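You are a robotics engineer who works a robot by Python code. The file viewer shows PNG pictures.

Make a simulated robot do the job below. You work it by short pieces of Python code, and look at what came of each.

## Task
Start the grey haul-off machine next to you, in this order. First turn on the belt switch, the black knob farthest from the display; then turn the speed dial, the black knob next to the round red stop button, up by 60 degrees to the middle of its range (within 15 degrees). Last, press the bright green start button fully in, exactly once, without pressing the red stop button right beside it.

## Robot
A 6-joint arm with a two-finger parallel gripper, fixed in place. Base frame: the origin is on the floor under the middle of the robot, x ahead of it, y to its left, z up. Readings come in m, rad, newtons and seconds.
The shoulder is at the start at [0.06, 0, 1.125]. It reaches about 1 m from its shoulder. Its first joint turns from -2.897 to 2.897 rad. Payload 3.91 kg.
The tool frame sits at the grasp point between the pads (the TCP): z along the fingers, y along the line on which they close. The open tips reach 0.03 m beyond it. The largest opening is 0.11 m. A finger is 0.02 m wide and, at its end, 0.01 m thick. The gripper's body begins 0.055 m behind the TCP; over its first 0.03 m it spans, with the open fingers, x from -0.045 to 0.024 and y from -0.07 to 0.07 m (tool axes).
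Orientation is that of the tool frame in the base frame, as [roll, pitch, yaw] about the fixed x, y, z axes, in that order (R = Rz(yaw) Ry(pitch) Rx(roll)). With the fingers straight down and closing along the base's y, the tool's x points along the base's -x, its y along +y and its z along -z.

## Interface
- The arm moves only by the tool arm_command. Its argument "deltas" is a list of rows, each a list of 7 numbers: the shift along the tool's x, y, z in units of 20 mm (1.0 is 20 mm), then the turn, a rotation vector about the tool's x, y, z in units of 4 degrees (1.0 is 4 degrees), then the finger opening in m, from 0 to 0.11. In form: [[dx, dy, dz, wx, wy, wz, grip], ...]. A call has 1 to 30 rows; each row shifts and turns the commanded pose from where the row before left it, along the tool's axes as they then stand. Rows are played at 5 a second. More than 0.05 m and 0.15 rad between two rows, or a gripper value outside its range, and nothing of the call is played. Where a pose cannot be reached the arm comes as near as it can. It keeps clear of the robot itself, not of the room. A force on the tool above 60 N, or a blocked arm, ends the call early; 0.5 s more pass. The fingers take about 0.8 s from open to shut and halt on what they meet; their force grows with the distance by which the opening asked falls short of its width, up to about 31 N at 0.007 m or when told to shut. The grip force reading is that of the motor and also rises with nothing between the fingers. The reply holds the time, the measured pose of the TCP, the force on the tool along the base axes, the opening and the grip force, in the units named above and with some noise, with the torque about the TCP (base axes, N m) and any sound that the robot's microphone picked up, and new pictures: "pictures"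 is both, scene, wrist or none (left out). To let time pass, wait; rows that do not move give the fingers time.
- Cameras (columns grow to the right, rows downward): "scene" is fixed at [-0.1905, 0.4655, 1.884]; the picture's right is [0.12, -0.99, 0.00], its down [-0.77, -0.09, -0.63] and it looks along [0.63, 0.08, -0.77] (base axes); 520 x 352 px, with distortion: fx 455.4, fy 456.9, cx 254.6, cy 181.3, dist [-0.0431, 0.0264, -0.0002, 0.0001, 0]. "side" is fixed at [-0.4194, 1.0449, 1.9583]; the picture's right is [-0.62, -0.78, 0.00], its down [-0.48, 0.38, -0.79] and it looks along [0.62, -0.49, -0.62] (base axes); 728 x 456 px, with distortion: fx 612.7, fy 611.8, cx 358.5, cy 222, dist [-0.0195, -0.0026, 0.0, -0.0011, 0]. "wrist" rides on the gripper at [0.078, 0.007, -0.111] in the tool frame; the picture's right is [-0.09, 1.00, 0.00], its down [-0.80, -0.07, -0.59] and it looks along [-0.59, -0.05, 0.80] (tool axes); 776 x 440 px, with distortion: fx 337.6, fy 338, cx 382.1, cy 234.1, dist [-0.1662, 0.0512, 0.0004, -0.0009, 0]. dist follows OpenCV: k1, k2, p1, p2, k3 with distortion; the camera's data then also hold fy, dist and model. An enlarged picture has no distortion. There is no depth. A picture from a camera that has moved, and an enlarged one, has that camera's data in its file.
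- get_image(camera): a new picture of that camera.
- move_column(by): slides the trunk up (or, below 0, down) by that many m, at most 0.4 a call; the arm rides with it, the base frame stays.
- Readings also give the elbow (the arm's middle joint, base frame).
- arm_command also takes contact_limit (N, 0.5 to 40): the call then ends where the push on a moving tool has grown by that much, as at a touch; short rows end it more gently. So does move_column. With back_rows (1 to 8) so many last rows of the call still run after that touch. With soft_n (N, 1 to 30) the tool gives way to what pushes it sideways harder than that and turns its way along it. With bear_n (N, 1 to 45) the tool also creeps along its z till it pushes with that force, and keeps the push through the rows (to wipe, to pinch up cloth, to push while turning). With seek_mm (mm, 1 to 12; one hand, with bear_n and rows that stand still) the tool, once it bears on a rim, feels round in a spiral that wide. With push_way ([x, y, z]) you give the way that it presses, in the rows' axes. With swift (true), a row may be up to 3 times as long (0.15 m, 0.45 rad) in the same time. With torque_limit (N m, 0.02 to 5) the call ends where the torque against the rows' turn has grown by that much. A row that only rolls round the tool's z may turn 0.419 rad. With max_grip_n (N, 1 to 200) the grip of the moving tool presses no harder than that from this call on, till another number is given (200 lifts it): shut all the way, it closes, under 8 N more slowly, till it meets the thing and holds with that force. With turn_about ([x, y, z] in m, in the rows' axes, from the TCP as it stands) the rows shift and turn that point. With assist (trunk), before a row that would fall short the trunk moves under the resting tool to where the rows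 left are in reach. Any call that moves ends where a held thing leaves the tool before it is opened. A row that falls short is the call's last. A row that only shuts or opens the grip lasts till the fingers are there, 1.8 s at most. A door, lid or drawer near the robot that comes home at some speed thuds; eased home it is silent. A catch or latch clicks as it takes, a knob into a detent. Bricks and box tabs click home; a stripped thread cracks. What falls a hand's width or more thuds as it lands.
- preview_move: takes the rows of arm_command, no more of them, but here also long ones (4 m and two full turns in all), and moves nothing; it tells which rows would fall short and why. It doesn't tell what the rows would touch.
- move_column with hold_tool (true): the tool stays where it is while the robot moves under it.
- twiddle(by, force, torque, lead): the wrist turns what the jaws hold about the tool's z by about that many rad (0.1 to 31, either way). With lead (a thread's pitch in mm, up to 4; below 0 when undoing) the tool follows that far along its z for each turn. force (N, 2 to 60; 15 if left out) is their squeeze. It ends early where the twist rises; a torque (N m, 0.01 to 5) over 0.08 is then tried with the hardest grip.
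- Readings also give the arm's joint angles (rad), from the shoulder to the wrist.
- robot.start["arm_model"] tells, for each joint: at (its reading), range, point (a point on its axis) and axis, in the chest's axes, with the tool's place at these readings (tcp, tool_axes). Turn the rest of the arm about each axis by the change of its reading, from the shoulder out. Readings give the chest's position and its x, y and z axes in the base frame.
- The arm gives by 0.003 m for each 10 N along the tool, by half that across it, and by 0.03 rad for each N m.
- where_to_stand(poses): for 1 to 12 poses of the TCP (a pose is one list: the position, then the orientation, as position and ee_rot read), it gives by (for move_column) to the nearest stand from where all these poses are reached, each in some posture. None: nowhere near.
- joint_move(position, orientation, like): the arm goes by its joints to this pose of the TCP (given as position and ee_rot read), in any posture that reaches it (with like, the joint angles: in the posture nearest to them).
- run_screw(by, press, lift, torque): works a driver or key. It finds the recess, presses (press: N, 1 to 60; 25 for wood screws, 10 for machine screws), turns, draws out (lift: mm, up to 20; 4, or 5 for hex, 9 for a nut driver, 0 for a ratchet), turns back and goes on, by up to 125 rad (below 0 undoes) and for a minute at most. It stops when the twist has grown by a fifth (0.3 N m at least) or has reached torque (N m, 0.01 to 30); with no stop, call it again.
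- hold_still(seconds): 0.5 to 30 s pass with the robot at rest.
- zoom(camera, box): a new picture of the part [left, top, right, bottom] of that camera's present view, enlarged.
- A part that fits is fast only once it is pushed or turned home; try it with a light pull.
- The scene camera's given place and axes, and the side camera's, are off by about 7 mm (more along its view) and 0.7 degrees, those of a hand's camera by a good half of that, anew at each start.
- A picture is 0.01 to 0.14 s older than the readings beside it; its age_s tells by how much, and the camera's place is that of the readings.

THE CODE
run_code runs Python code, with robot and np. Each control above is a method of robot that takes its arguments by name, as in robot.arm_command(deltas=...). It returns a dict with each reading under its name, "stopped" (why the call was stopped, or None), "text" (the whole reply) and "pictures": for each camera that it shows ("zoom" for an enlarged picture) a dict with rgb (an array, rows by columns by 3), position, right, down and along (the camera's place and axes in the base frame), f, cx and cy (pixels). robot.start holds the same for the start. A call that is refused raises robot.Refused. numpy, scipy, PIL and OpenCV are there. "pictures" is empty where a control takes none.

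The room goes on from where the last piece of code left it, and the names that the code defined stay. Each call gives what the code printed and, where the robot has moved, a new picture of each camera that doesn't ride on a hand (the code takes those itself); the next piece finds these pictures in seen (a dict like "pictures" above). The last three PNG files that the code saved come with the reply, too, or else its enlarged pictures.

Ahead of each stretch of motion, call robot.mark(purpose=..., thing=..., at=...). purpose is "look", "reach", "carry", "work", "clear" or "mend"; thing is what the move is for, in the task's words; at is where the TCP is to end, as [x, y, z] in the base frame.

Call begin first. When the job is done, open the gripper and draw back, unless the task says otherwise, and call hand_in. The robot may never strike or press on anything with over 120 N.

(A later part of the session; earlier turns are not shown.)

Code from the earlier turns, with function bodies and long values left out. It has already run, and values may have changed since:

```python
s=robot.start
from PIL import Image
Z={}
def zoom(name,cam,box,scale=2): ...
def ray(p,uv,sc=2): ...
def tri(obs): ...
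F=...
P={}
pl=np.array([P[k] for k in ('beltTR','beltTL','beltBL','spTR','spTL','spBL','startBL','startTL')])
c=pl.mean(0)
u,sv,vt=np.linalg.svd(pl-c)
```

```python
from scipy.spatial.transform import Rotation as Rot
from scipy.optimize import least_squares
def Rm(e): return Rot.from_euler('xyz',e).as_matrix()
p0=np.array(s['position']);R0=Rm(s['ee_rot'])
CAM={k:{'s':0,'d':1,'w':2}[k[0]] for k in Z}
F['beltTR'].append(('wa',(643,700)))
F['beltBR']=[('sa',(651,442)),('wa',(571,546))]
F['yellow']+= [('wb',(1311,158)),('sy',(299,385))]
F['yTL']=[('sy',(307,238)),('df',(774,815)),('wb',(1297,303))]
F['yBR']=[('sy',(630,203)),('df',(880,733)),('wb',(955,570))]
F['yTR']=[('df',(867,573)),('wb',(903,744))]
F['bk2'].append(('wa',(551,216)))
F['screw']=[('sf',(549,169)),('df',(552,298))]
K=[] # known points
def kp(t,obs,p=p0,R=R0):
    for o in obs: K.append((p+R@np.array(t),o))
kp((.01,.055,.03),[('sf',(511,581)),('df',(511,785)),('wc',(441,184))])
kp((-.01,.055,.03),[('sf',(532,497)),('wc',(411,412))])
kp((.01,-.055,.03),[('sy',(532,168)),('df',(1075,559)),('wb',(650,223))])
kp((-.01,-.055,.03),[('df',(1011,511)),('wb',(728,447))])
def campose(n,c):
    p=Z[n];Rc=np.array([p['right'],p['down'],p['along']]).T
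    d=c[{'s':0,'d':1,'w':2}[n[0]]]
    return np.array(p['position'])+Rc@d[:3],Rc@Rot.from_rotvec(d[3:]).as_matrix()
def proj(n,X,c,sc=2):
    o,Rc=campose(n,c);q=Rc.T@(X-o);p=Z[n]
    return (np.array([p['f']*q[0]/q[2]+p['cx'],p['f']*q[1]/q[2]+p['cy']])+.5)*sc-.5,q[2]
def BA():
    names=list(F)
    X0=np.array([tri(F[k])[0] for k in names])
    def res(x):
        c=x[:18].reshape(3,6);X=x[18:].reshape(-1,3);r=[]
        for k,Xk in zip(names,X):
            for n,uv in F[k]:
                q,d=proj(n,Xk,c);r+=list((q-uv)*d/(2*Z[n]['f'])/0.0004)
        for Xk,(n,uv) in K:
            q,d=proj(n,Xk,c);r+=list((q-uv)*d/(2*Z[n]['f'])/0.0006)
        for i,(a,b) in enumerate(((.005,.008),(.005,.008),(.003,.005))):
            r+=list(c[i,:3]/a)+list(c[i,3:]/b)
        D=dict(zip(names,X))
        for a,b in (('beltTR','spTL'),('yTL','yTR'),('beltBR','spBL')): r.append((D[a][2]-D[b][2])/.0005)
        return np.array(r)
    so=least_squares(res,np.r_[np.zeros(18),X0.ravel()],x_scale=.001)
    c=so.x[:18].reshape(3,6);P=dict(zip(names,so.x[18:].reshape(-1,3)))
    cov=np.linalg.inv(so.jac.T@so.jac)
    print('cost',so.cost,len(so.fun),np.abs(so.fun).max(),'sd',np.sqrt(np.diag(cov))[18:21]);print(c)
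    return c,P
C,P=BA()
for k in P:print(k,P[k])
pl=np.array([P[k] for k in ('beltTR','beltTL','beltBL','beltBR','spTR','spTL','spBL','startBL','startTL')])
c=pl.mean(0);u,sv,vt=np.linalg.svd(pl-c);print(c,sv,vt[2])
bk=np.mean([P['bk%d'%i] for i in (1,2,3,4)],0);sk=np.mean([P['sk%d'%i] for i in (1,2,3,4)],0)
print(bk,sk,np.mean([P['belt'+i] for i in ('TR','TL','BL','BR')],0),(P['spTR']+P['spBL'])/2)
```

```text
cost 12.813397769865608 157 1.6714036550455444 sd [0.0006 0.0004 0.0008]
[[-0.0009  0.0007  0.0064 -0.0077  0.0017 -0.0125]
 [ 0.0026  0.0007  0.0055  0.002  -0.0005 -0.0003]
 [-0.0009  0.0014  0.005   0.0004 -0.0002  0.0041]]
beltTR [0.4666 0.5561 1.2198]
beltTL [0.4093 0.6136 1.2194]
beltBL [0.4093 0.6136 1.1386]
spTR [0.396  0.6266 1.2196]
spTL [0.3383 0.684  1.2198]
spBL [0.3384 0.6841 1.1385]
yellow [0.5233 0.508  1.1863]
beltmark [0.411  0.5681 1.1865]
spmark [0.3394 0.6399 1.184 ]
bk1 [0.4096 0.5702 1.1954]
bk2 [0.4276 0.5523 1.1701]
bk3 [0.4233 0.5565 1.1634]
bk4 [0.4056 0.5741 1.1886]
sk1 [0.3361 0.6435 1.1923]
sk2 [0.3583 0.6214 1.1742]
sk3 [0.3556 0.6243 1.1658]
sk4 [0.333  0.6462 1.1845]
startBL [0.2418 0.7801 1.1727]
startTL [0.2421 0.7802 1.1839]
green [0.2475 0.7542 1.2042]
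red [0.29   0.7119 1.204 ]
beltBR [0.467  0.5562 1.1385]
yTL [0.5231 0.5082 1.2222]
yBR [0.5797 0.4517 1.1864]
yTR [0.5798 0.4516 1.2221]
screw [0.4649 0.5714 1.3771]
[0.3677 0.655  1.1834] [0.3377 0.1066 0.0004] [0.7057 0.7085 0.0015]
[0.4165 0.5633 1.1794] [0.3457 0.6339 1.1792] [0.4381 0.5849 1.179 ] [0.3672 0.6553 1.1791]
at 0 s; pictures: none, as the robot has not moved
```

```python
am=s['arm_model'];chest=np.array(s['chest position']);CA=np.array(s['chest axes']).T
def fk(q,full=False):
    R=np.eye(3);t=np.zeros(3);pts=[]
    for i in range(7):
        a=np.array(am['axis'][i]);p=np.array(am['point'][i]);pts.append(chest+CA@(R@p+t))
        if np.linalg.norm(a)<.5: continue
        Ri=Rot.from_rotvec(a/np.linalg.norm(a)*(q[i]-am['at'][i])).as_matrix()
        t=t+R@(p-Ri@p);R=R@Ri
    pos=chest+CA@(R@np.array(am['tcp'])+t);Rt=CA@R@np.array(am['tool_axes']).T
    return (pos,Rt,pts) if full else (pos,Rt)
q0=np.array(s['joint angles']);print(fk(q0,True))
idx=[0,1,3,4,5,6];rg=np.array(am['range'])[idx]
def ik(p,R,qs):
    def r(x):
        q=np.zeros(7);q[idx]=x;a,b=fk(q)
        return np.r_[a-p,.3*Rot.from_matrix(b.T@R).as_rotvec()]
    so=least_squares(r,np.clip(np.array(qs)[idx],rg[:,0]+1e-4,rg[:,1]-1e-4),bounds=(rg[:,0],rg[:,1]))
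    q=np.zeros(7);q[idx]=so.x;return q,np.linalg.norm(so.fun)
n=np.array([.7064,.7078,0]);n/=np.linalg.norm(n);up=np.array([0,0,1.]);rt=np.cross(n,up)
def Rk(th,sg=-1):
    th=np.radians(th);x=sg*(np.cos(th)*up+np.sin(th)*rt);return np.array([x,np.cross(n,x),n]).T
gb=P['green']
for sg in(-1,1):
  for nm,p,th in (('pre',bk-.07*n,-45),('b',bk-.012*n,-45),('b',bk-.012*n,45),('spre',sk-.05*n,-60),('s',sk-.012*n,-60),('s',sk-.012*n,0),('gpre',gb-.06*n,0),('g',gb-.025*n,0)):
    for seed in ([-1,.6,0,1.5,0,-.7,0],[-1,.6,0,1.5,2.5,.7,0],[-1,.6,0,1.5,-2.5,.7,0]):
        q,e=ik(p,Rk(th,sg),seed)
        if e<.002:print(sg,nm,th,q)
```

```text
(array([0.4877, 0.5238, 1.3145]), array([[-1.    ,  0.    ,  0.0033],
       [-0.    ,  1.    ,  0.0049],
       [-0.0033,  0.0049, -1.    ]]), [array([ 0.0602, -0.0001,  0.9448]), array([ 0.0603, -0.0001,  1.1248]), array([0.1191, 0.0882, 1.1982]), array([0.2405, 0.2703, 1.4107]), array([0.3101, 0.3748, 1.4148]), array([0.487 , 0.5228, 1.5195]), array([0.4873, 0.5232, 1.4495])])
-1 pre -45 [-1.2864  0.6339  0.      1.7426  0.6481 -0.9172 -1.2168]
-1 b -45 [-1.2273  0.7102  0.      1.584   0.6193 -0.8256 -1.2356]
-1 b 45 [-1.2273  0.7099  0.      1.584   0.6194 -0.8254  0.3351]
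-1 b 45 [-1.2273  0.7099  0.      1.584   0.6194 -0.8254  0.3351]
-1 spre -60 [-1.4322  0.7164  0.      1.5277  0.8795 -0.8962 -1.6936]
-1 spre -60 [-1.2218  0.7465  0.      1.7366 -2.6099  0.9827  1.7789]
-1 s -60 [-1.3873  0.7648  0.      1.4272  0.8668 -0.8353 -1.7158]
-1 s -60 [-1.1883  0.7935  0.      1.6292 -2.6273  0.9197  1.7644]
-1 s 0 [-1.3873  0.7646  0.      1.4272  0.8669 -0.8352 -0.6688]
-1 s 0 [-1.3873  0.7646  0.      1.4272  0.8669 -0.8352 -0.6688]
-1 s 0 [-1.1884  0.7933  0.      1.6292 -2.6272  0.9196  2.8115]
-1 gpre 0 [-1.6116  0.8281  0.      1.1631  1.2104 -0.9026 -1.0242]
-1 gpre 0 [-1.6116  0.8281  0.      1.1631  1.2104 -0.9026 -1.0242]
-1 gpre 0 [-1.501   0.8649  0.      1.431  -2.2234  0.97    2.5047]
-1 g 0 [-1.5674  0.8729  0.      1.0729  1.2169 -0.8486 -1.0611]
-1 g 0 [-1.5674  0.8729  0.      1.0729  1.2169 -0.8486 -1.0611]
-1 g 0 [-1.4613  0.9099  0.      1.3357 -2.2335  0.9152  2.4784]
1 pre -45 [-1.2861  0.6337  0.      1.7428  0.6478 -0.917   1.9249]
1 b -45 [-1.2271  0.71    0.      1.5842  0.619  -0.8255  1.9062]
1 b 45 [-1.2272  0.7102  0.      1.5842  0.619  -0.8257 -2.8061]
1 spre -60 [-1.432   0.7161  0.      1.5278  0.8794 -0.896   1.448 ]
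1 spre -60 [-1.2216  0.7462  0.      1.7367 -2.6101  0.9824 -1.3627]
1 s -60 [-1.3871  0.7645  0.      1.4274  0.8667 -0.8351  1.4258]
1 s -60 [-1.1881  0.7932  0.      1.6293 -2.6276  0.9195 -1.3771]
1 s 0 [-1.3871  0.7646  0.      1.4275  0.8665 -0.8352  2.4732]
1 s 0 [-1.1881  0.7933  0.      1.6294 -2.6277  0.9196 -0.3297]
1 gpre 0 [-1.6114  0.828   0.      1.1636  1.21   -0.9026  2.1178]
1 gpre 0 [-1.5007  0.8648  0.      1.4314 -2.2238  0.97   -0.6365]
1 g 0 [-1.5672  0.8728  0.      1.0733  1.2165 -0.8485  2.0809]
1 g 0 [-1.4611  0.9098  0.      1.3361 -2.2339  0.9152 -0.6628]
at 0 s; pictures: none, as the robot has not moved
```

```python
pc=P['beltTL']
top,_=tri([('sf',(260,338)),('df',(172,375))]) # rough only
def onplane(nm,uv,p,nn,sc=2):
    o,Rc=campose(nm,C);pp=Z[nm];u=(uv[0]+.5)/sc-.5; v=(uv[1]+.5)/sc-.5
    d=Rc@np.array([(u-pp['cx'])/pp['f'],(v-pp['cy'])/pp['f'],1]);return o+d*((p-o)@nn)/(d@nn)
print('top edge',onplane('sy',(250,155),P['yTL'],n))
pre=bk-.07*n;Rpre=Rk(-45)
qpre,_=ik(pre,Rpre,[-1,.6,0,1.5,0,-.7,0])
hand=[(x,y,z) for x in(-.01,.01) for y in(-.065,.065) for z in(.03,)]+[(x,y,-.055) for x in(-.045,.024) for y in(-.07,.07)]+[(.1,0,-.1)]
hand=np.array(hand)
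for t in np.linspace(0,1,11):
    p,R=fk(q0+(qpre-q0)*t);H=p+hand@R.T
    dn=-(H-pc)@n;dz=H[:,2]-1.255
    print(round(t,1),p,np.max([dn,dz],0).min().round(3),np.linalg.norm(p-(p0+(pre-p0)*t)).round(3))
def rows(pa,Ra,pts):
    out=[]
    for p,R,g in pts:
        out.append(list(Ra.T@(p-pa)/.02)+list(Rot.from_matrix(Ra.T@R).as_rotvec()/np.radians(4))+[g]);pa,Ra=p,R
    return [[float(v) for v in r] for r in out]
from scipy.spatial.transform import Slerp
sl=Slerp([0,1],Rot.from_matrix([R0,Rpre]))
ctrl=np.array([pre[0]-.02,pre[1]-.02,1.33])
pts=[]
for t in np.linspace(0,1,21)[1:]:
    pts.append(((1-t)**2*p0+2*t*(1-t)*ctrl+t*t*pre,sl(t).as_matrix(),.11+(.04-.11)*t))
q=q0
for p,R,g in pts:
    q,e=ik(p,R,q);H=p+hand@R.T;print(q,round(e,4),np.max([-(H-pc)@n,H[:,2]-1.255],0).min().round(3))
print(robot.preview_move(deltas=rows(p0,R0,pts))['text'])
```

```text
top edge [0.513  0.5183 1.2494]
0.0 [0.4877 0.5238 1.3145] 0.03 0.002
0.1 [0.4797 0.5746 1.2806] -0.004 0.054
0.2 [0.4648 0.6185 1.2516] -0.045 0.102
0.3 [0.4464 0.6529 1.2279] -0.071 0.139
0.4 [0.4274 0.6757 1.2092] -0.083 0.163
0.5 [0.4105 0.6851 1.195 ] -0.087 0.174
0.6 [0.3971 0.68   1.1843] -0.084 0.17
0.7 [0.3874 0.66   1.177 ] -0.073 0.15
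0.8 [0.3805 0.6249 1.173 ] -0.039 0.114
0.9 [0.3745 0.5755 1.1734] 0.01 0.064
1.0 [0.3671 0.5137 1.1794] 0.071 0.0
[-1.0202  0.8755  0.      0.3478 -0.075   1.8677  0.9375] 0.0 0.029
[-1.0566  0.7969  0.      0.5068 -0.1456  1.7399  0.9052] 0.0 0.028
[-1.0924  0.7307  0.      0.645  -0.2155  1.6218  0.8847] 0.0 0.027
[-1.1273  0.6732  0.      0.7707 -0.2872  1.5097  0.8748] 0.0 0.024
[-1.1608  0.623   0.      0.8881 -0.3624  1.4018  0.8751] 0.0 0.026
[-1.1922  0.5791  0.      0.9997 -0.4431  1.2972  0.8861] 0.0 0.026
[-1.2206  0.5413  0.      1.107  -0.5316  1.1958  0.9087] 0.0 0.027
[-1.2451  0.5094  0.      1.2108 -0.6308  1.0976  0.9445] 0.0 0.035
[-1.2644  0.4834  0.      1.3116 -0.7441  1.0033  0.996 ] 0.0 0.042
[-1.2771  0.4634  0.      1.4095 -0.8759  0.9143  1.0661] 0.0 0.049
[-1.2813  0.4497  0.      1.5036 -1.0314  0.8329  1.1583] 0.0 0.054
[-1.2751  0.4425  0.      1.5923 -1.2154  0.7625  1.2752] 0.0 0.059
[-1.2571  0.4421  0.      1.6725 -1.4298  0.7082  1.4166] 0.0 0.064
[-1.2281  0.4486  0.      1.7408 -1.6693  0.6757  1.5756] 0.0 0.067
[-1.1914  0.4624  0.      1.7945 -1.9196  0.6694  1.7384] 0.0 0.07
[-1.1517  0.4842  0.      1.8338 -2.162   0.691   1.8889] 0.0 0.072
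[-1.1124  0.5144  0.      1.861  -2.3824  0.7385  2.0146] 0.0 0.073
[-1.0744  0.5534  0.      1.8786 -2.5749  0.8078  2.11  ] 0.0 0.073
[-1.0372  0.601   0.      1.8875 -2.7407  0.8932  2.1751] 0.0 0.072
[-1.0094  0.6571  0.      1.8874 -2.8623  0.9904  2.2006] 0.0033 0.071
every row is in reach
at 0 s; pictures: scene, side
```

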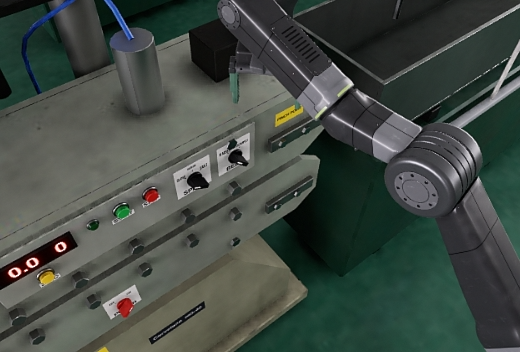

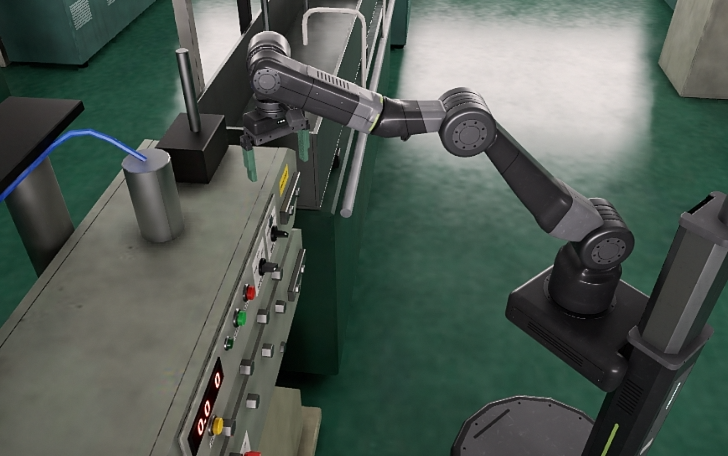

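```python
def ikpos(p,w,qs):
    def r(x):
        q=np.array([x[0],x[1],0,x[2],*w]);return fk(q)[0]-p
    x=least_squares(r,qs[[0,1,3]]).x;return np.array([x[0],x[1],0,x[2],*w])
def clear(p,R):
    H=p+hand@R.T;return np.max([-(H-pc)@n,H[:,2]-1.25],0).min().round(3)
def jac(q):
    p,R=fk(q);J=[]
    for i in idx:
        d=q.copy();d[i]+=1e-5;a,b=fk(d);J.append(np.r_[a-p,Rot.from_matrix(b@R.T).as_rotvec()]/1e-5)
    return np.array(J).T
pre=bk-.065*n;qpre,_=ik(pre,Rpre,qpre)
ctrl=np.array([pre[0]-.01,pre[1]-.03,1.32])
N=20;pts=[];q=q0;qq=q0;QS=[]
for t in np.linspace(0,1,N+1)[1:]:
    p=(1-t)**2*p0+2*t*(1-t)*ctrl+t*t*pre
    q=ikpos(p,(q0+(qpre-q0)*t)[4:],q);R=fk(q)[1];QS.append(q)
    pts.append((p,R,.11+(.036-.11)*min(1,t*2)))
    qq,e=ik(p,R,qq)
    print(q,p,R[:,2],clear(p,R),round(np.linalg.det(jac(q)),4),np.abs(qq-q).max().round(3))
rw=rows(p0,R0,pts);print(np.linalg.norm(np.array(rw)[:,3:6],axis=1)*np.radians(4))
ext=[(bk-.012*n,Rk(-45),.036)]+[(bk-.012*n,Rk(a),.036) for a in(-22,0,22,45)]
print(robot.preview_move(deltas=rows(p0,R0,pts+ext))['text'])
```

```text
[-0.9867  0.8672  0.      0.3465  0.0322  1.8612  0.8729] [0.4759 0.5219 1.3137] [ 0.0111  0.0728 -0.9973] 0.038 0.0558 0.0
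[-0.9884  0.7773  0.      0.5079  0.0645  1.7154  0.7629] [0.4641 0.5186 1.3132] [ 0.0239  0.1523 -0.9881] 0.042 0.0681 0.0
[-0.9895  0.6975  0.      0.6508  0.0967  1.5695  0.6528] [0.4531 0.5156 1.3121] [ 0.0408  0.2379 -0.9705] 0.045 0.0754 0.0
[-0.9906  0.6264  0.      0.7804  0.129   1.4237  0.5428] [0.4427 0.513  1.3102] [ 0.0609  0.3249 -0.9438] 0.047 0.0782 0.0
[-0.9923  0.5633  0.      0.8996  0.1612  1.2779  0.4327] [0.4331 0.5107 1.3075] [ 0.0841  0.4098 -0.9083] 0.047 0.0772 0.0
[-0.9954  0.5079  0.      1.0101  0.1934  1.1321  0.3227] [0.4241 0.5087 1.3041] [ 0.1105  0.4901 -0.8647] 0.047 0.073 0.0
[-1.0003  0.4603  0.      1.1128  0.2257  0.9863  0.2126] [0.4158 0.5071 1.3   ] [ 0.1401  0.5639 -0.8139] 0.046 0.0663 0.0
[-1.0077  0.4206  0.      1.2081  0.2579  0.8404  0.1026] [0.4082 0.5059 1.2951] [ 0.1728  0.6296 -0.7575] 0.044 0.0578 0.0
[-1.0179  0.389   0.      1.2962  0.2902  0.6946 -0.0075] [0.4013 0.5049 1.2895] [ 0.2085  0.6864 -0.6968] 0.044 0.0482 0.0
[-1.0312  0.3658  0.      1.377   0.3224  0.5488 -0.1175] [0.395  0.5043 1.2832] [ 0.2468  0.7336 -0.6333] 0.043 0.038 0.0
[-1.0476  0.3513  0.      1.4505  0.3546  0.403  -0.2276] [0.3895 0.5041 1.2761] [ 0.2876  0.7709 -0.5683] 0.043 0.0277 0.0
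[-1.0672  0.3457  0.      1.5164  0.3869  0.2572 -0.3376] [0.3847 0.5042 1.2683] [ 0.3305  0.7985 -0.5031] 0.044 0.0176 0.0
[-1.0898  0.3493  0.      1.5745  0.4191  0.1113 -0.4477] [0.3805 0.5046 1.2598] [ 0.3753  0.8166 -0.4386] 0.045 0.008 0.0
[-1.1149  0.3623  0.      1.6245  0.4514 -0.0345 -0.5577] [0.377  0.5054 1.2505] [ 0.4217  0.8255 -0.3752] 0.047 -0.0011 0.0
[-1.142   0.3847  0.      1.6661  0.4836 -0.1803 -0.6678] [0.3742 0.5065 1.2405] [ 0.4693  0.8257 -0.3132] 0.05 -0.0096 0.0
[-1.1705  0.4168  0.      1.6988  0.5158 -0.3261 -0.7778] [0.3721 0.508  1.2297] [ 0.5177  0.8175 -0.2523] 0.053 -0.0175 0.0
[-1.1995  0.4584  0.      1.7222  0.5481 -0.472  -0.8879] [0.3707 0.5098 1.2183] [ 0.5665  0.8015 -0.1918] 0.056 -0.025 0.0
[-1.2282  0.5096  0.      1.7358  0.5803 -0.6178 -0.9979] [0.37   0.5119 1.206 ] [ 0.6148  0.7778 -0.1306] 0.059 -0.0321 0.0
[-1.2556  0.5703  0.      1.7385  0.6126 -0.7636 -1.108 ] [0.37   0.5144 1.1931] [ 0.6618  0.7467 -0.0672] 0.062 -0.0391 0.0
[-1.2807  0.6403  0.      1.7295  0.6448 -0.9094 -1.218 ] [0.3706 0.5172 1.1794] [ 0.7064  0.7078 -0.    ] 0.066 -0.0461 0.0
[0.1441 0.141  0.1402 0.1382 0.1355 0.1325 0.1293 0.1261 0.1232 0.1206
 0.1185 0.1172 0.1168 0.1176 0.1195 0.1228 0.1273 0.133  0.1394 0.1464]
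every row is in reach
at 0 s; pictures: scene, side
```

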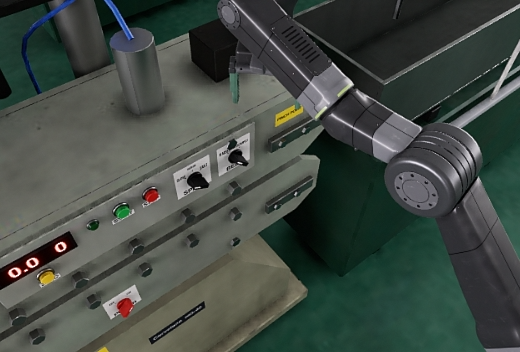

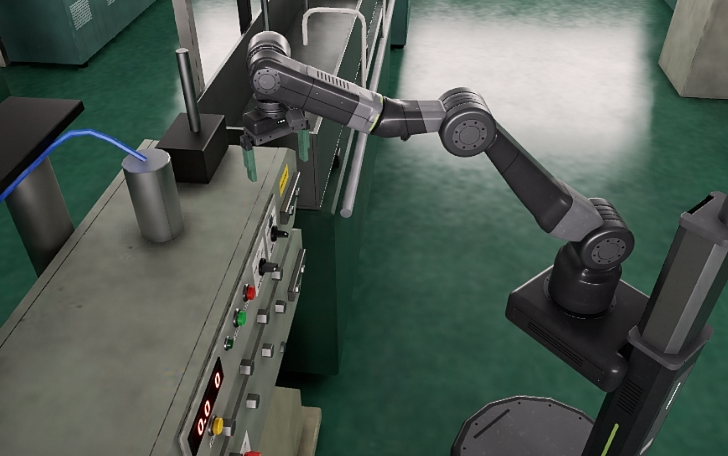

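```python
pts2=[((1-t)**2*p0+2*t*(1-t)*ctrl+t*t*pre,sl(t).as_matrix(),.04) for t in np.linspace(0,1,21)[1:]]
print(robot.preview_move(deltas=rows(p0,R0,pts2+ext))['text'])
for k in (9,10,11):
    print(k,[clear(*fk(QS[k]+(qpre-QS[k])*t)) for t in np.linspace(0,1,9)])
```

```text
would fall short: row 21, 22, 23, 24, 25 (row 21: joint 4 at its end (1 is at the shoulder); short by 0.026 m and 0.017 rad; another posture of the arm reaches the last pose; with assist the robot looks for a place from which the rows are in reach)
9 [np.float64(0.043), np.float64(0.025), np.float64(0.013), np.float64(0.007), np.float64(0.007), np.float64(0.014), np.float64(0.026), np.float64(0.043), np.float64(0.066)]
10 [np.float64(0.043), np.float64(0.029), np.float64(0.019), np.float64(0.015), np.float64(0.016), np.float64(0.022), np.float64(0.032), np.float64(0.047), np.float64(0.066)]
11 [np.float64(0.044), np.float64(0.033), np.float64(0.026), np.float64(0.023), np.float64(0.024), np.float64(0.029), np.float64(0.038), np.float64(0.05), np.float64(0.066)]
at 0 s; pictures: scene, side
```

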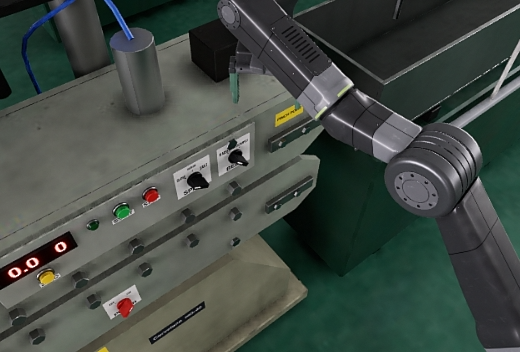

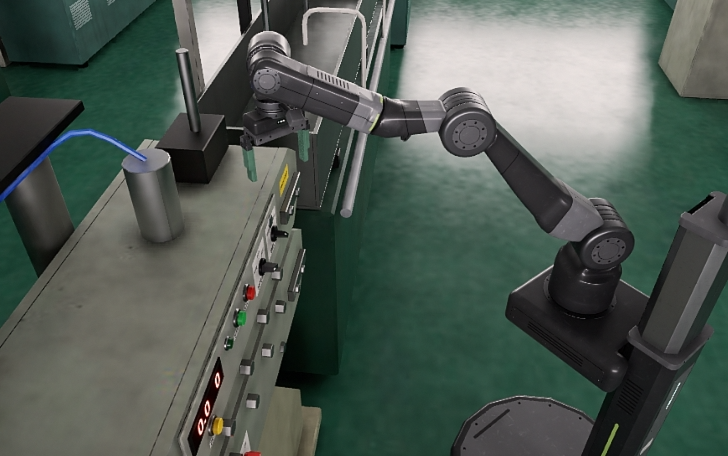

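```python
robot.mark(purpose='reach',thing='belt switch',at=[float(v) for v in bk-.012*n])
r=robot.arm_command(deltas=rw,pictures='wrist');print(r['text'])
print('target',pre,qpre)
def pose(r): return np.array(r['position']),Rm(r['ee_rot'])
p1,R1=pose(r);print(R1.T@(pre-p1),Rot.from_matrix(R1.T@Rpre).as_rotvec())
Image.fromarray(r['pictures']['wrist']['rgb']).save('w.png')
zoom('wd','wrist',[240,20,540,190])
```

```text
time: 4.5
position: [0.3696, 0.5186, 1.1794]
ee_rot: [-1.574, 0.782, -0.787]
contact_force: [-0.2, -0.7, -0.6]
ft_torque: [-0.02, 0.0, 0.02]
opening: 0.036
grasp_force: 0.0
joint angles: [-1.281, 0.635, 0.0, 1.73, 0.651, -0.908, -1.225]
elbow: [0.1175, 0.208, 1.5015]
joints allow a turn about the tool's z of: [4.189, -1.745]
trunk travel left (down, up): [-0.54, 0.0]
chest position: [0.0004, 0.0019, 1.1241]
chest axes: [[1.0, 0.0, 0.0], [0.0, 1.0, -0.0016], [0.0, 0.0016, 1.0]]
target [0.3706 0.5172 1.1794] [-1.2807  0.6403  0.      1.7295  0.6448 -0.9094 -1.218 ]
[ 0.0012 -0.0012 -0.0002] [ 0.0014 -0.0018  0.0034]
wd (443, 776, 3) 773.5 365.7 543.7
at 4 s; pictures: scene, side, w.png, wd.png
```

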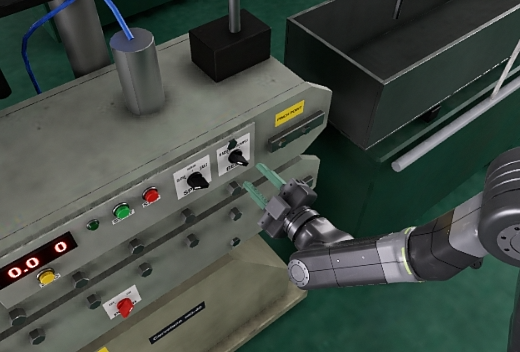

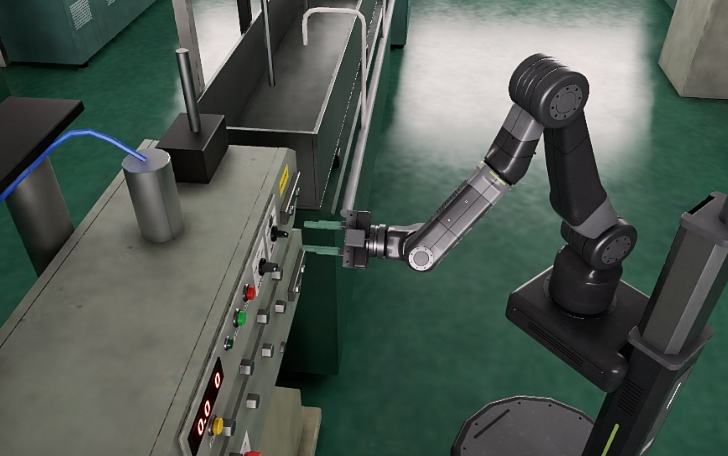

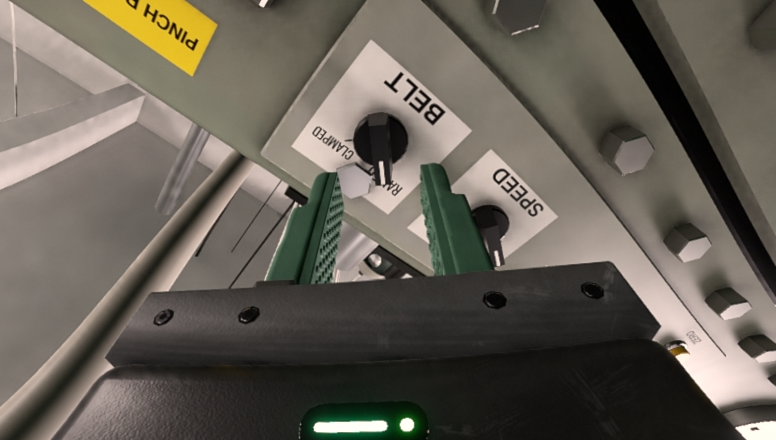

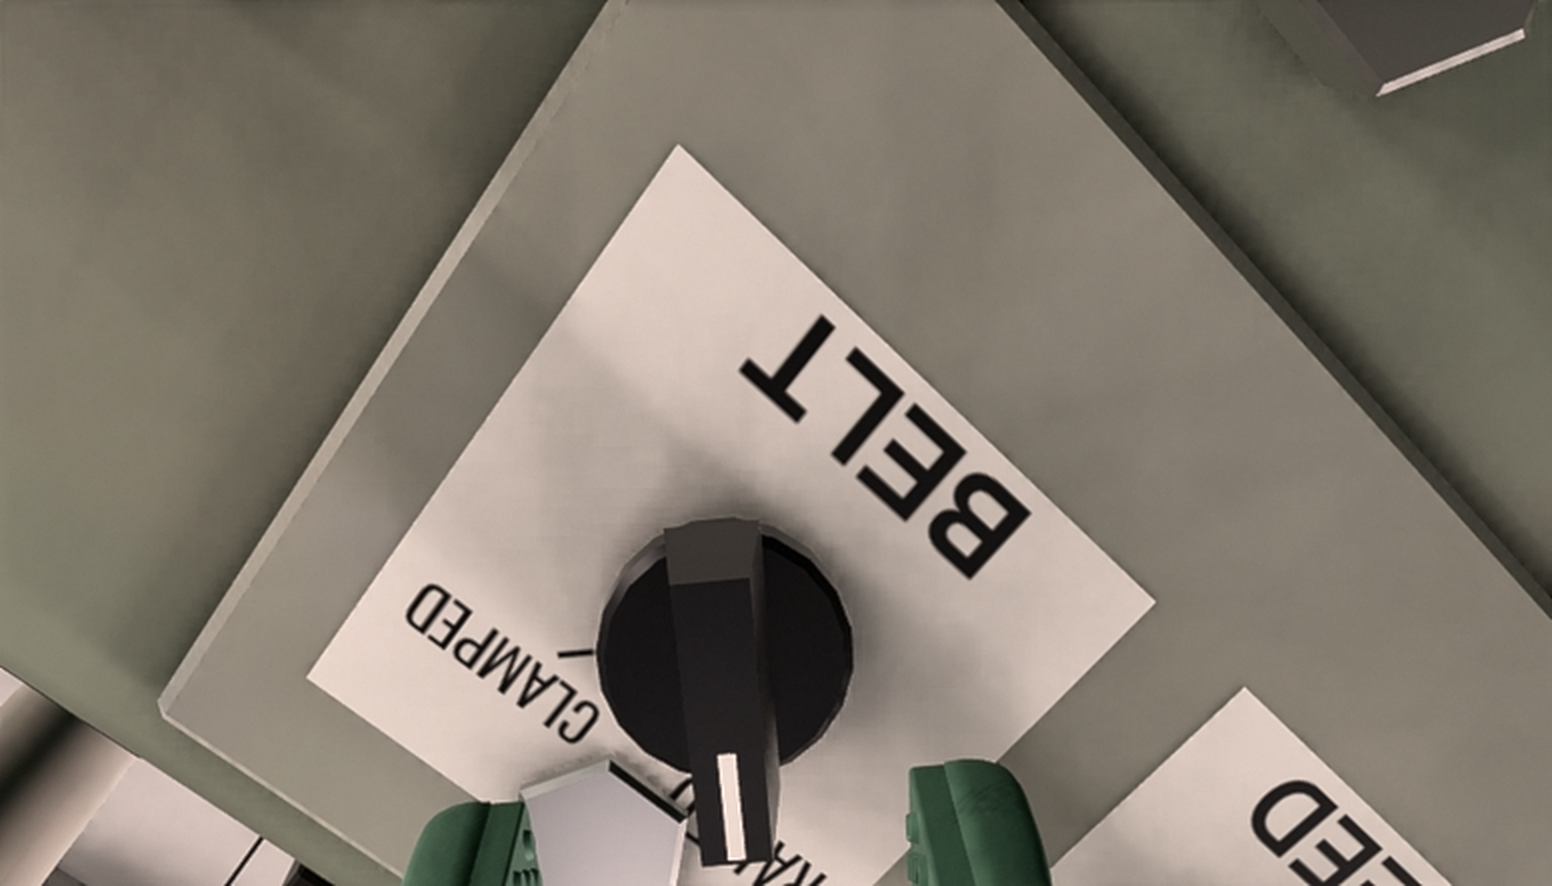

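```python
new={'beltBR':(678,144),'beltTR':(306,678),'beltBL':(1156,602),'bk2':(669,585),'bk3':(750,578),'bk1':(702,867),'bk4':(771,861)}
for k,uv in new.items():
    print(k,proj('wd',P[k],C)[0],uv);F[k].append(('wd',uv))
kp((.01,.018,.03),[('wd',(909,767))],p1,R1);kp((.01,-.018,.03),[('wd',(525,801))],p1,R1)
C,P=BA()
bk=np.mean([P['bk%d'%i] for i in (1,2,3,4)],0);sk=np.mean([P['sk%d'%i] for i in (1,2,3,4)],0);gb=P['green']
bl=np.mean([P['belt'+i] for i in ('TR','TL','BL','BR')],0)
pl=np.array([P[k] for k in ('beltTR','beltTL','beltBL','beltBR','spTR','spTL','spBL','startBL','startTL')])
print(np.linalg.svd(pl-pl.mean(0))[2][2])
print(bk,sk,gb,bl,(bk-bl)@np.array([rt,up,n]).T)
def ang(v):return np.degrees(np.arctan2(v@rt,v@up))
print('pointer',ang(P['bk1']+P['bk4']-P['bk2']-P['bk3']),ang(P['sk1']+P['sk4']-P['sk2']-P['sk3']))
print('tick',ang(onplane('wd',(559,656),bl,n)-bl),ang(onplane('sa',(386,371),bl,n)-bl))
print(R1.T@(bk-p1))
```

```text
beltBR [683.5171 104.2923] (678, 144)
beltTR [307.7432 652.1397] (306, 678)
beltBL [1166.5283  574.5486] (1156, 602)
bk2 [674.694  557.4433] (669, 585)
bk3 [755.2263 545.0764] (750, 578)
bk1 [707.212  846.4873] (702, 867)
bk4 [777.0405 834.7846] (771, 861)
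cost 32.30807930637705 175 2.7609093545502796 sd [0.0003 0.0003 0.0004]
[[ 0.0012  0.0003  0.0076 -0.0079 -0.0014 -0.0106]
 [ 0.0009 -0.001   0.0085  0.001   0.0007 -0.0005]
 [-0.0001  0.0008  0.0044  0.0017 -0.0022  0.0045]]
[ 0.7063  0.7079 -0.0002]
[0.4153 0.5637 1.181 ] [0.3449 0.634  1.1809] [0.2471 0.754  1.2061] [0.4367 0.5852 1.1808] [ 0.0001  0.0002 -0.0304]
pointer -44.78392989598665 -59.66473359984562
tick 43.981033468170565 -44.83036339135533
[-0.0009 -0.0016  0.0642]
at 4 s; pictures: none, as the robot has not moved
```

```python
zoom('sg','scene',[212,142,299,201])
zoom('dg','side',[255,200,376,276])
zoom('we','wrist',[300,130,580,290])
```

```text
sg (353, 520, 3) 2720.1 254.7 234.9
dg (453, 728, 3) 3649.4 620.1 131.1
we (443, 776, 3) 870.3 221.1 289.1
at 4 s; pictures: sg.png, dg.png, we.png
```

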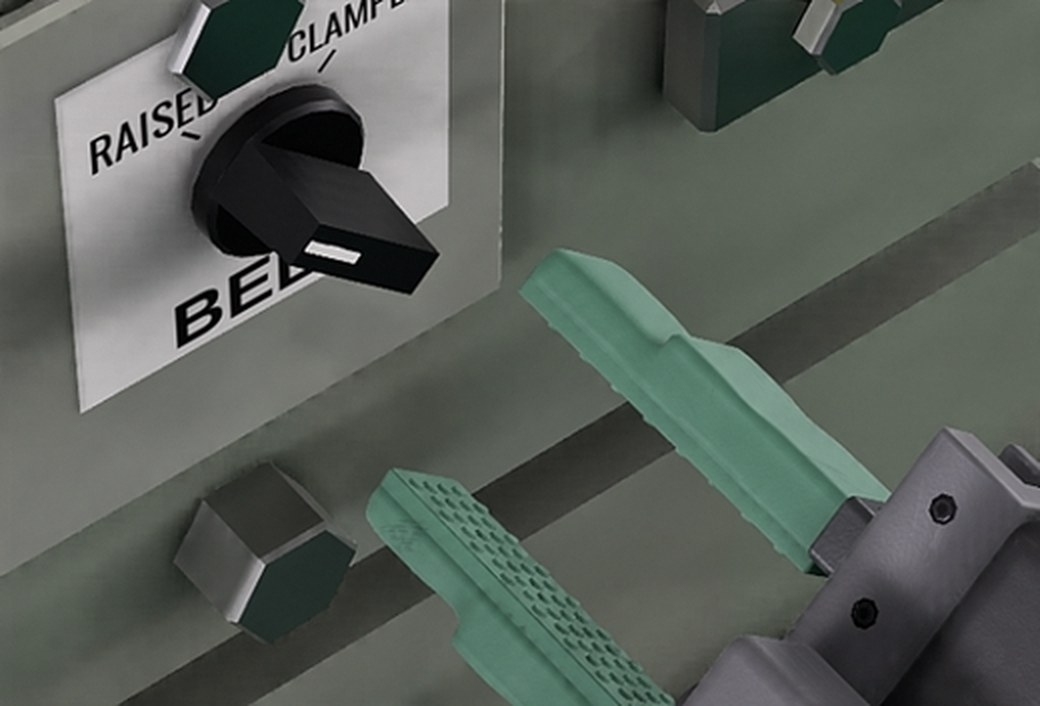

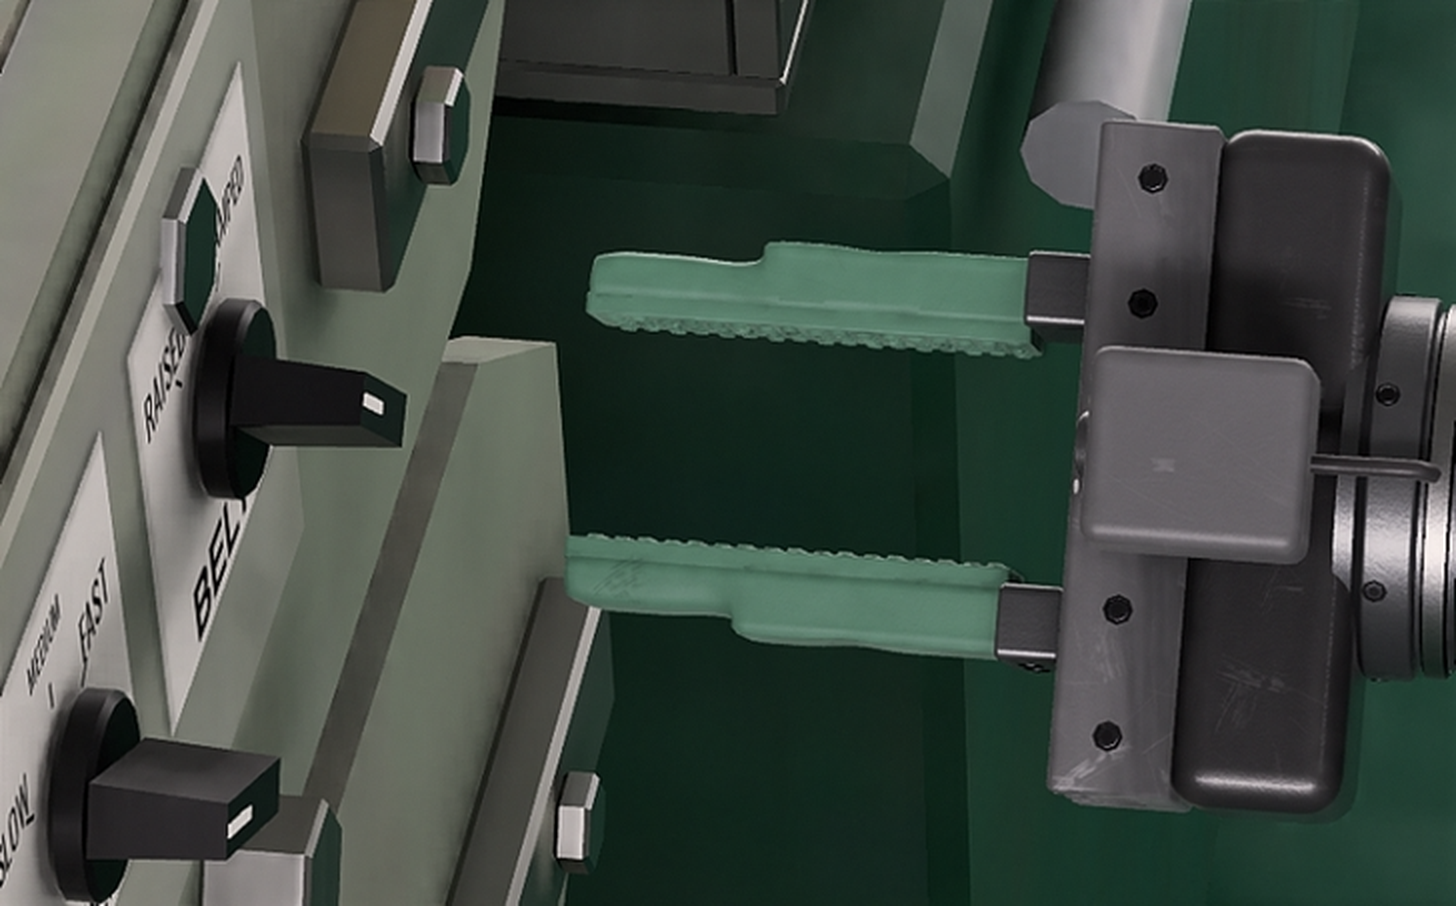

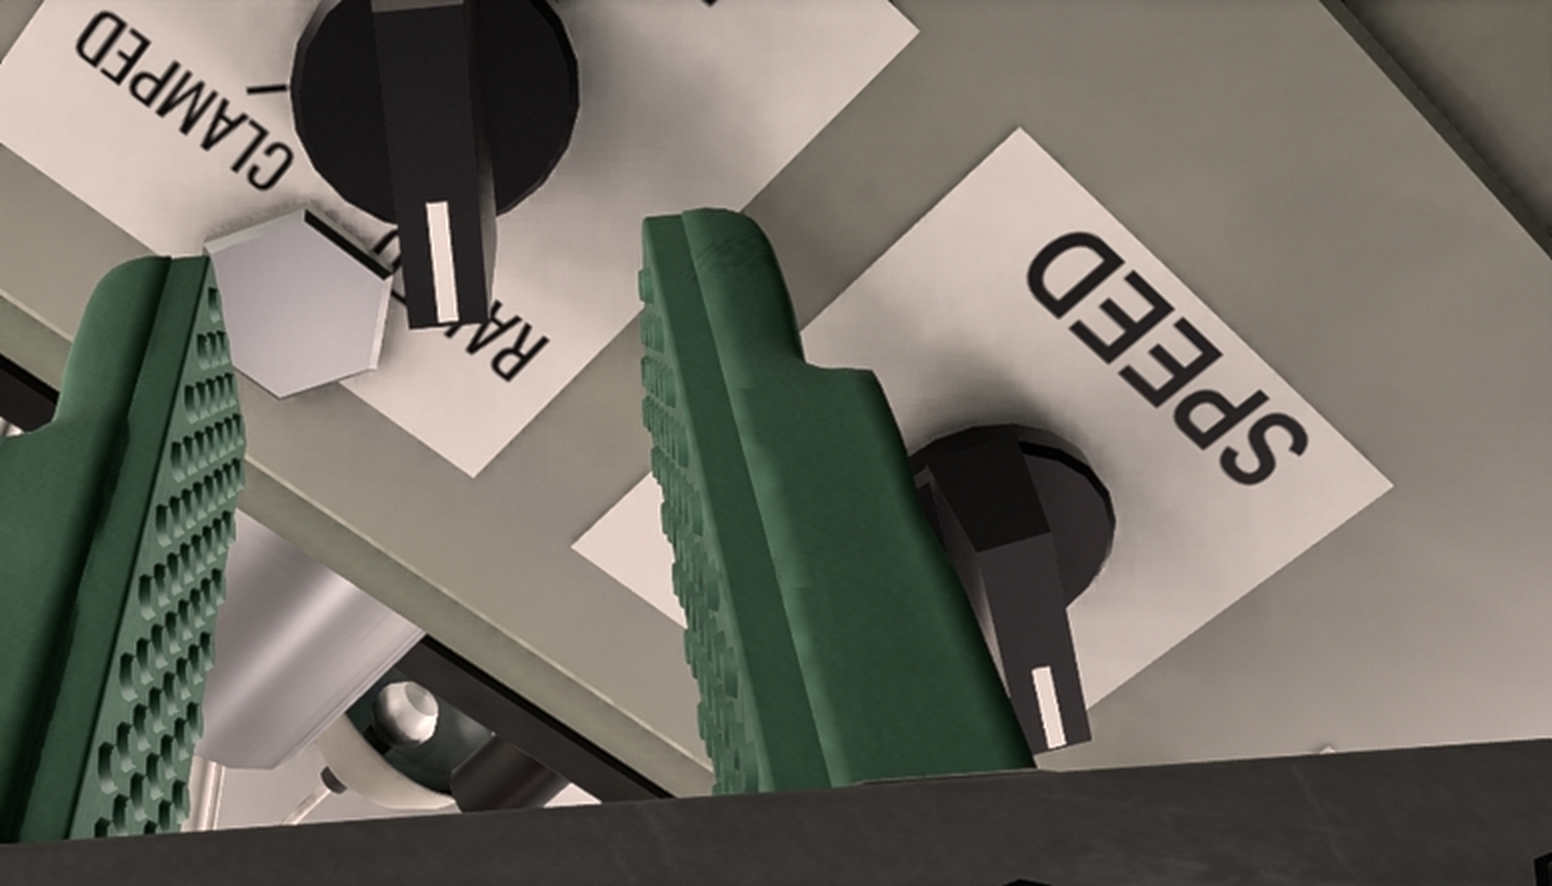

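```python
K=[]
g=.0556
kp((.01,g,.03),[('sf',(511,581)),('df',(511,785)),('wc',(441,184))])
kp((-.01,g,.03),[('sf',(532,497)),('wc',(411,412))])
kp((.01,-g,.03),[('sy',(532,168)),('df',(1075,559)),('wb',(650,223))])
kp((-.01,-g,.03),[('df',(1011,511)),('wb',(728,447))])
g=.0186
kp((.01,g,.03),[('wd',(909,767)),('we',(643,217))],p1,R1);kp((.01,-g,.03),[('wd',(525,801)),('we',(209,256))],p1,R1)
kp((-.01,g,.03),[('sg',(393,467)),('dg',(567,538))],p1,R1);kp((.01,g,.03),[('sg',(459,481))],p1,R1)
kp((-.01,-g,.03),[('sg',(519,292)),('dg',(586,311))],p1,R1)
for k,uv in {'beltTL':(473,478),'spTR':(571,546),'spBL':(1394,485),'sk2':(976,551),'sk3':(1049,532),'sk4':(1092,739),'spmark':(1049,707)}.items():F[k].append(('we',uv))
F['spBR']=[('we',(1019,127)),('sb',(736,366))]
C,P=BA()
for X,(nm,uv) in K: print(nm,(proj(nm,X,C)[0]-uv).round(1))
bk=np.mean([P['bk%d'%i] for i in (1,2,3,4)],0);sk=np.mean([P['sk%d'%i] for i in (1,2,3,4)],0);gb=P['green']
bl=np.mean([P['belt'+i] for i in ('TR','TL','BL','BR')],0);spl=np.mean([P['sp'+i] for i in ('TR','TL','BL','BR')],0)
print(bk,sk,gb,bl,spl);print(R1.T@(bk-p1))
```

```text
cost 36.893383336387735 207 2.4028803264456062 sd [0.0003 0.0003 0.0003]
[[ 0.0008  0.0014  0.0057 -0.0069 -0.0012 -0.0101]
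 [ 0.0032 -0.0007  0.0058  0.0009 -0.0011  0.0014]
 [ 0.0002  0.0001  0.0034 -0.0025 -0.002   0.004 ]]
sf [1.5 1.1]
df [1.4 0.5]
wc [-14.2  15.6]
sf [-1.   4.8]
wc [-14.3  17.8]
sy [1.9 0.8]
df [ 0.  -0.5]
wb [-10.1  11.3]
df [-1.5 -1.6]
wb [-7.5 17.1]
wd [  7.5 -12.7]
we [  7.4 -13.6]
wd [  8.7 -13.5]
we [ 10.7 -15.3]
sg [0.1 1. ]
dg [-1.5 -1.2]
sg [ 2.  -0.1]
sg [-0.7  0. ]
dg [-0.9  3.3]
[0.4153 0.564  1.1808] [0.3446 0.6345 1.1809] [0.2466 0.7547 1.2062] [0.4366 0.5856 1.1809] [0.3661 0.6559 1.1809]
[-0.0009 -0.0013  0.0644]
at 4 s; pictures: none, as the robot has not moved
```

```python
gB=bk-.013*n
pts=[(p1+(gB-p1)*t,Rk(-45),g) for t,g in((.3,.033),(.62,.030),(.86,.027),(1,.024))]
r=robot.arm_command(deltas=rows(p1,R1,pts)+[[0,0,0,0,0,0,0.0]],max_grip_n=22,pictures='wrist');print(r['text'])
p2,R2=pose(r);print(R2.T@(gB-p2),R2.T@np.array(r['contact_force']),R2.T@np.array(r['ft_torque']),ang(-R2[:,0]))
zoom('dh','side',[235,195,356,271],1)
zoom('wf','wrist',[260,100,520,270],1)
```

```text
time: 7.2
position: [0.4059, 0.5546, 1.18]
ee_rot: [-1.578, 0.788, -0.784]
contact_force: [-4.2, 2.7, 0.3]
ft_torque: [-0.23, 0.23, -0.03]
opening: 0.011
grasp_force: 18.5
joint angles: [-1.227, 0.696, 0.0, 1.599, 0.613, -0.822, -1.227]
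elbow: [0.1407, 0.2246, 1.4854]
joints allow a turn about the tool's z of: [4.189, -1.745]
trunk travel left (down, up): [-0.54, 0.0]
chest position: [-0.0003, 0.0023, 1.1252]
chest axes: [[1.0, 0.0, 0.0001], [0.0, 1.0, -0.0024], [-0.0001, 0.0024, 1.0]]
[-0.0005 -0.0006  0.0003] [-3.6547  3.2559 -1.0304] [-0.2081  0.2517  0.0023] -44.85092335690863
dh (453, 728, 3) 3649.4 739.2 161.1
wf (443, 776, 3) 836.0 365.6 351.0
at 7 s; pictures: scene, side, dh.png, wf.png
```

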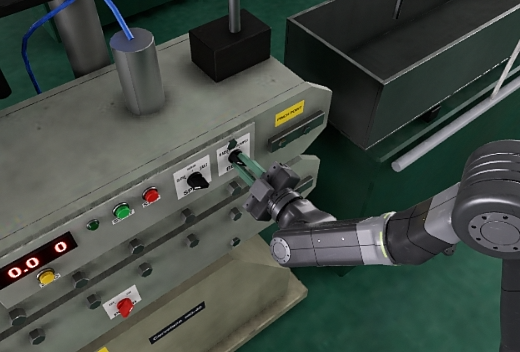

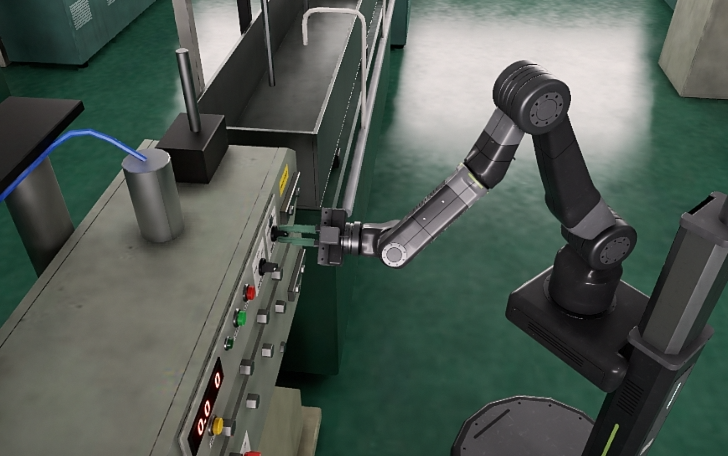

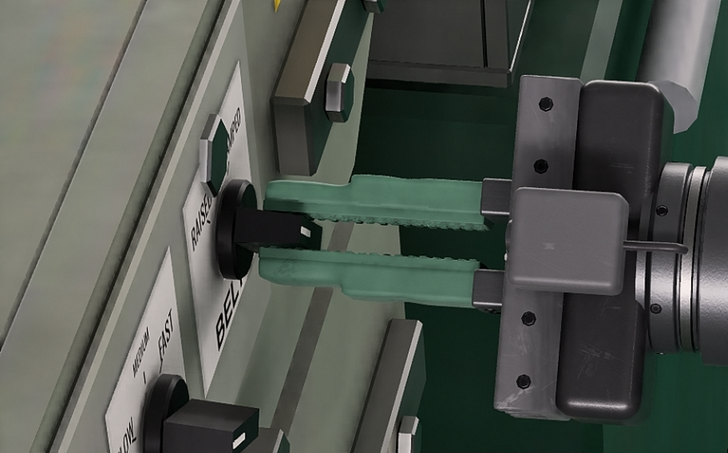

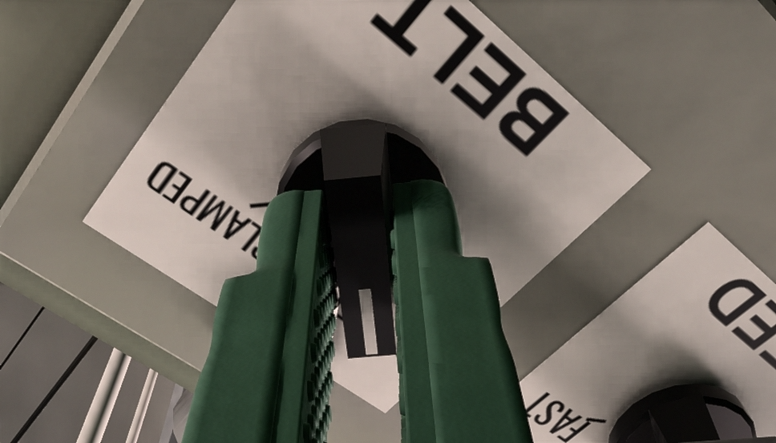

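```python
robot.mark(purpose='work',thing='belt switch',at=[float(v) for v in gB])
r=robot.arm_command(deltas=[[0,0,0,0,0,a/4,0.0] for a in (6,10,12,12,12,12,10,8,5,3)],torque_limit=0.7,pictures='wrist');print(r['text'])
p3,R3=pose(r);print(R3.T@(gB-p3),R3.T@np.array(r['contact_force']),R3.T@np.array(r['ft_torque']),ang(-R3[:,0]))
zoom('sh','scene',[195,122,282,181],1)
zoom('dh','side',[235,195,356,271],1)
zoom('wf','wrist',[260,100,520,270],1)
```

```text
time: 9.4
position: [0.4061, 0.5543, 1.1798]
ee_rot: [1.567, 0.788, 2.355]
contact_force: [-3.1, -2.9, 0.0]
ft_torque: [-0.05, 0.02, 0.03]
opening: 0.011
grasp_force: 18.2
joint angles: [-1.229, 0.703, 0.0, 1.593, 0.618, -0.833, 0.337]
elbow: [0.1382, 0.2281, 1.4838]
joints allow a turn about the tool's z of: [2.618, -3.316]
trunk travel left (down, up): [-0.54, 0.0]
chest position: [-0.001, 0.0016, 1.1253]
chest axes: [[1.0, -0.0001, 0.0001], [0.0001, 1.0, -0.0013], [-0.0001, 0.0013, 1.0]]
heard: click
[-0.0005  0.0009  0.0004] [ 0.0962  0.1128 -4.2424] [ 0.0136  0.0563 -0.0211] 44.850857393321704
sh (353, 520, 3) 2717.5 356.2 354.1
dh (453, 728, 3) 3649.4 739.2 161.1
wf (443, 776, 3) 836.0 365.6 351.0
at 9 s; pictures: scene, side, sh.png, dh.png, wf.png
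```

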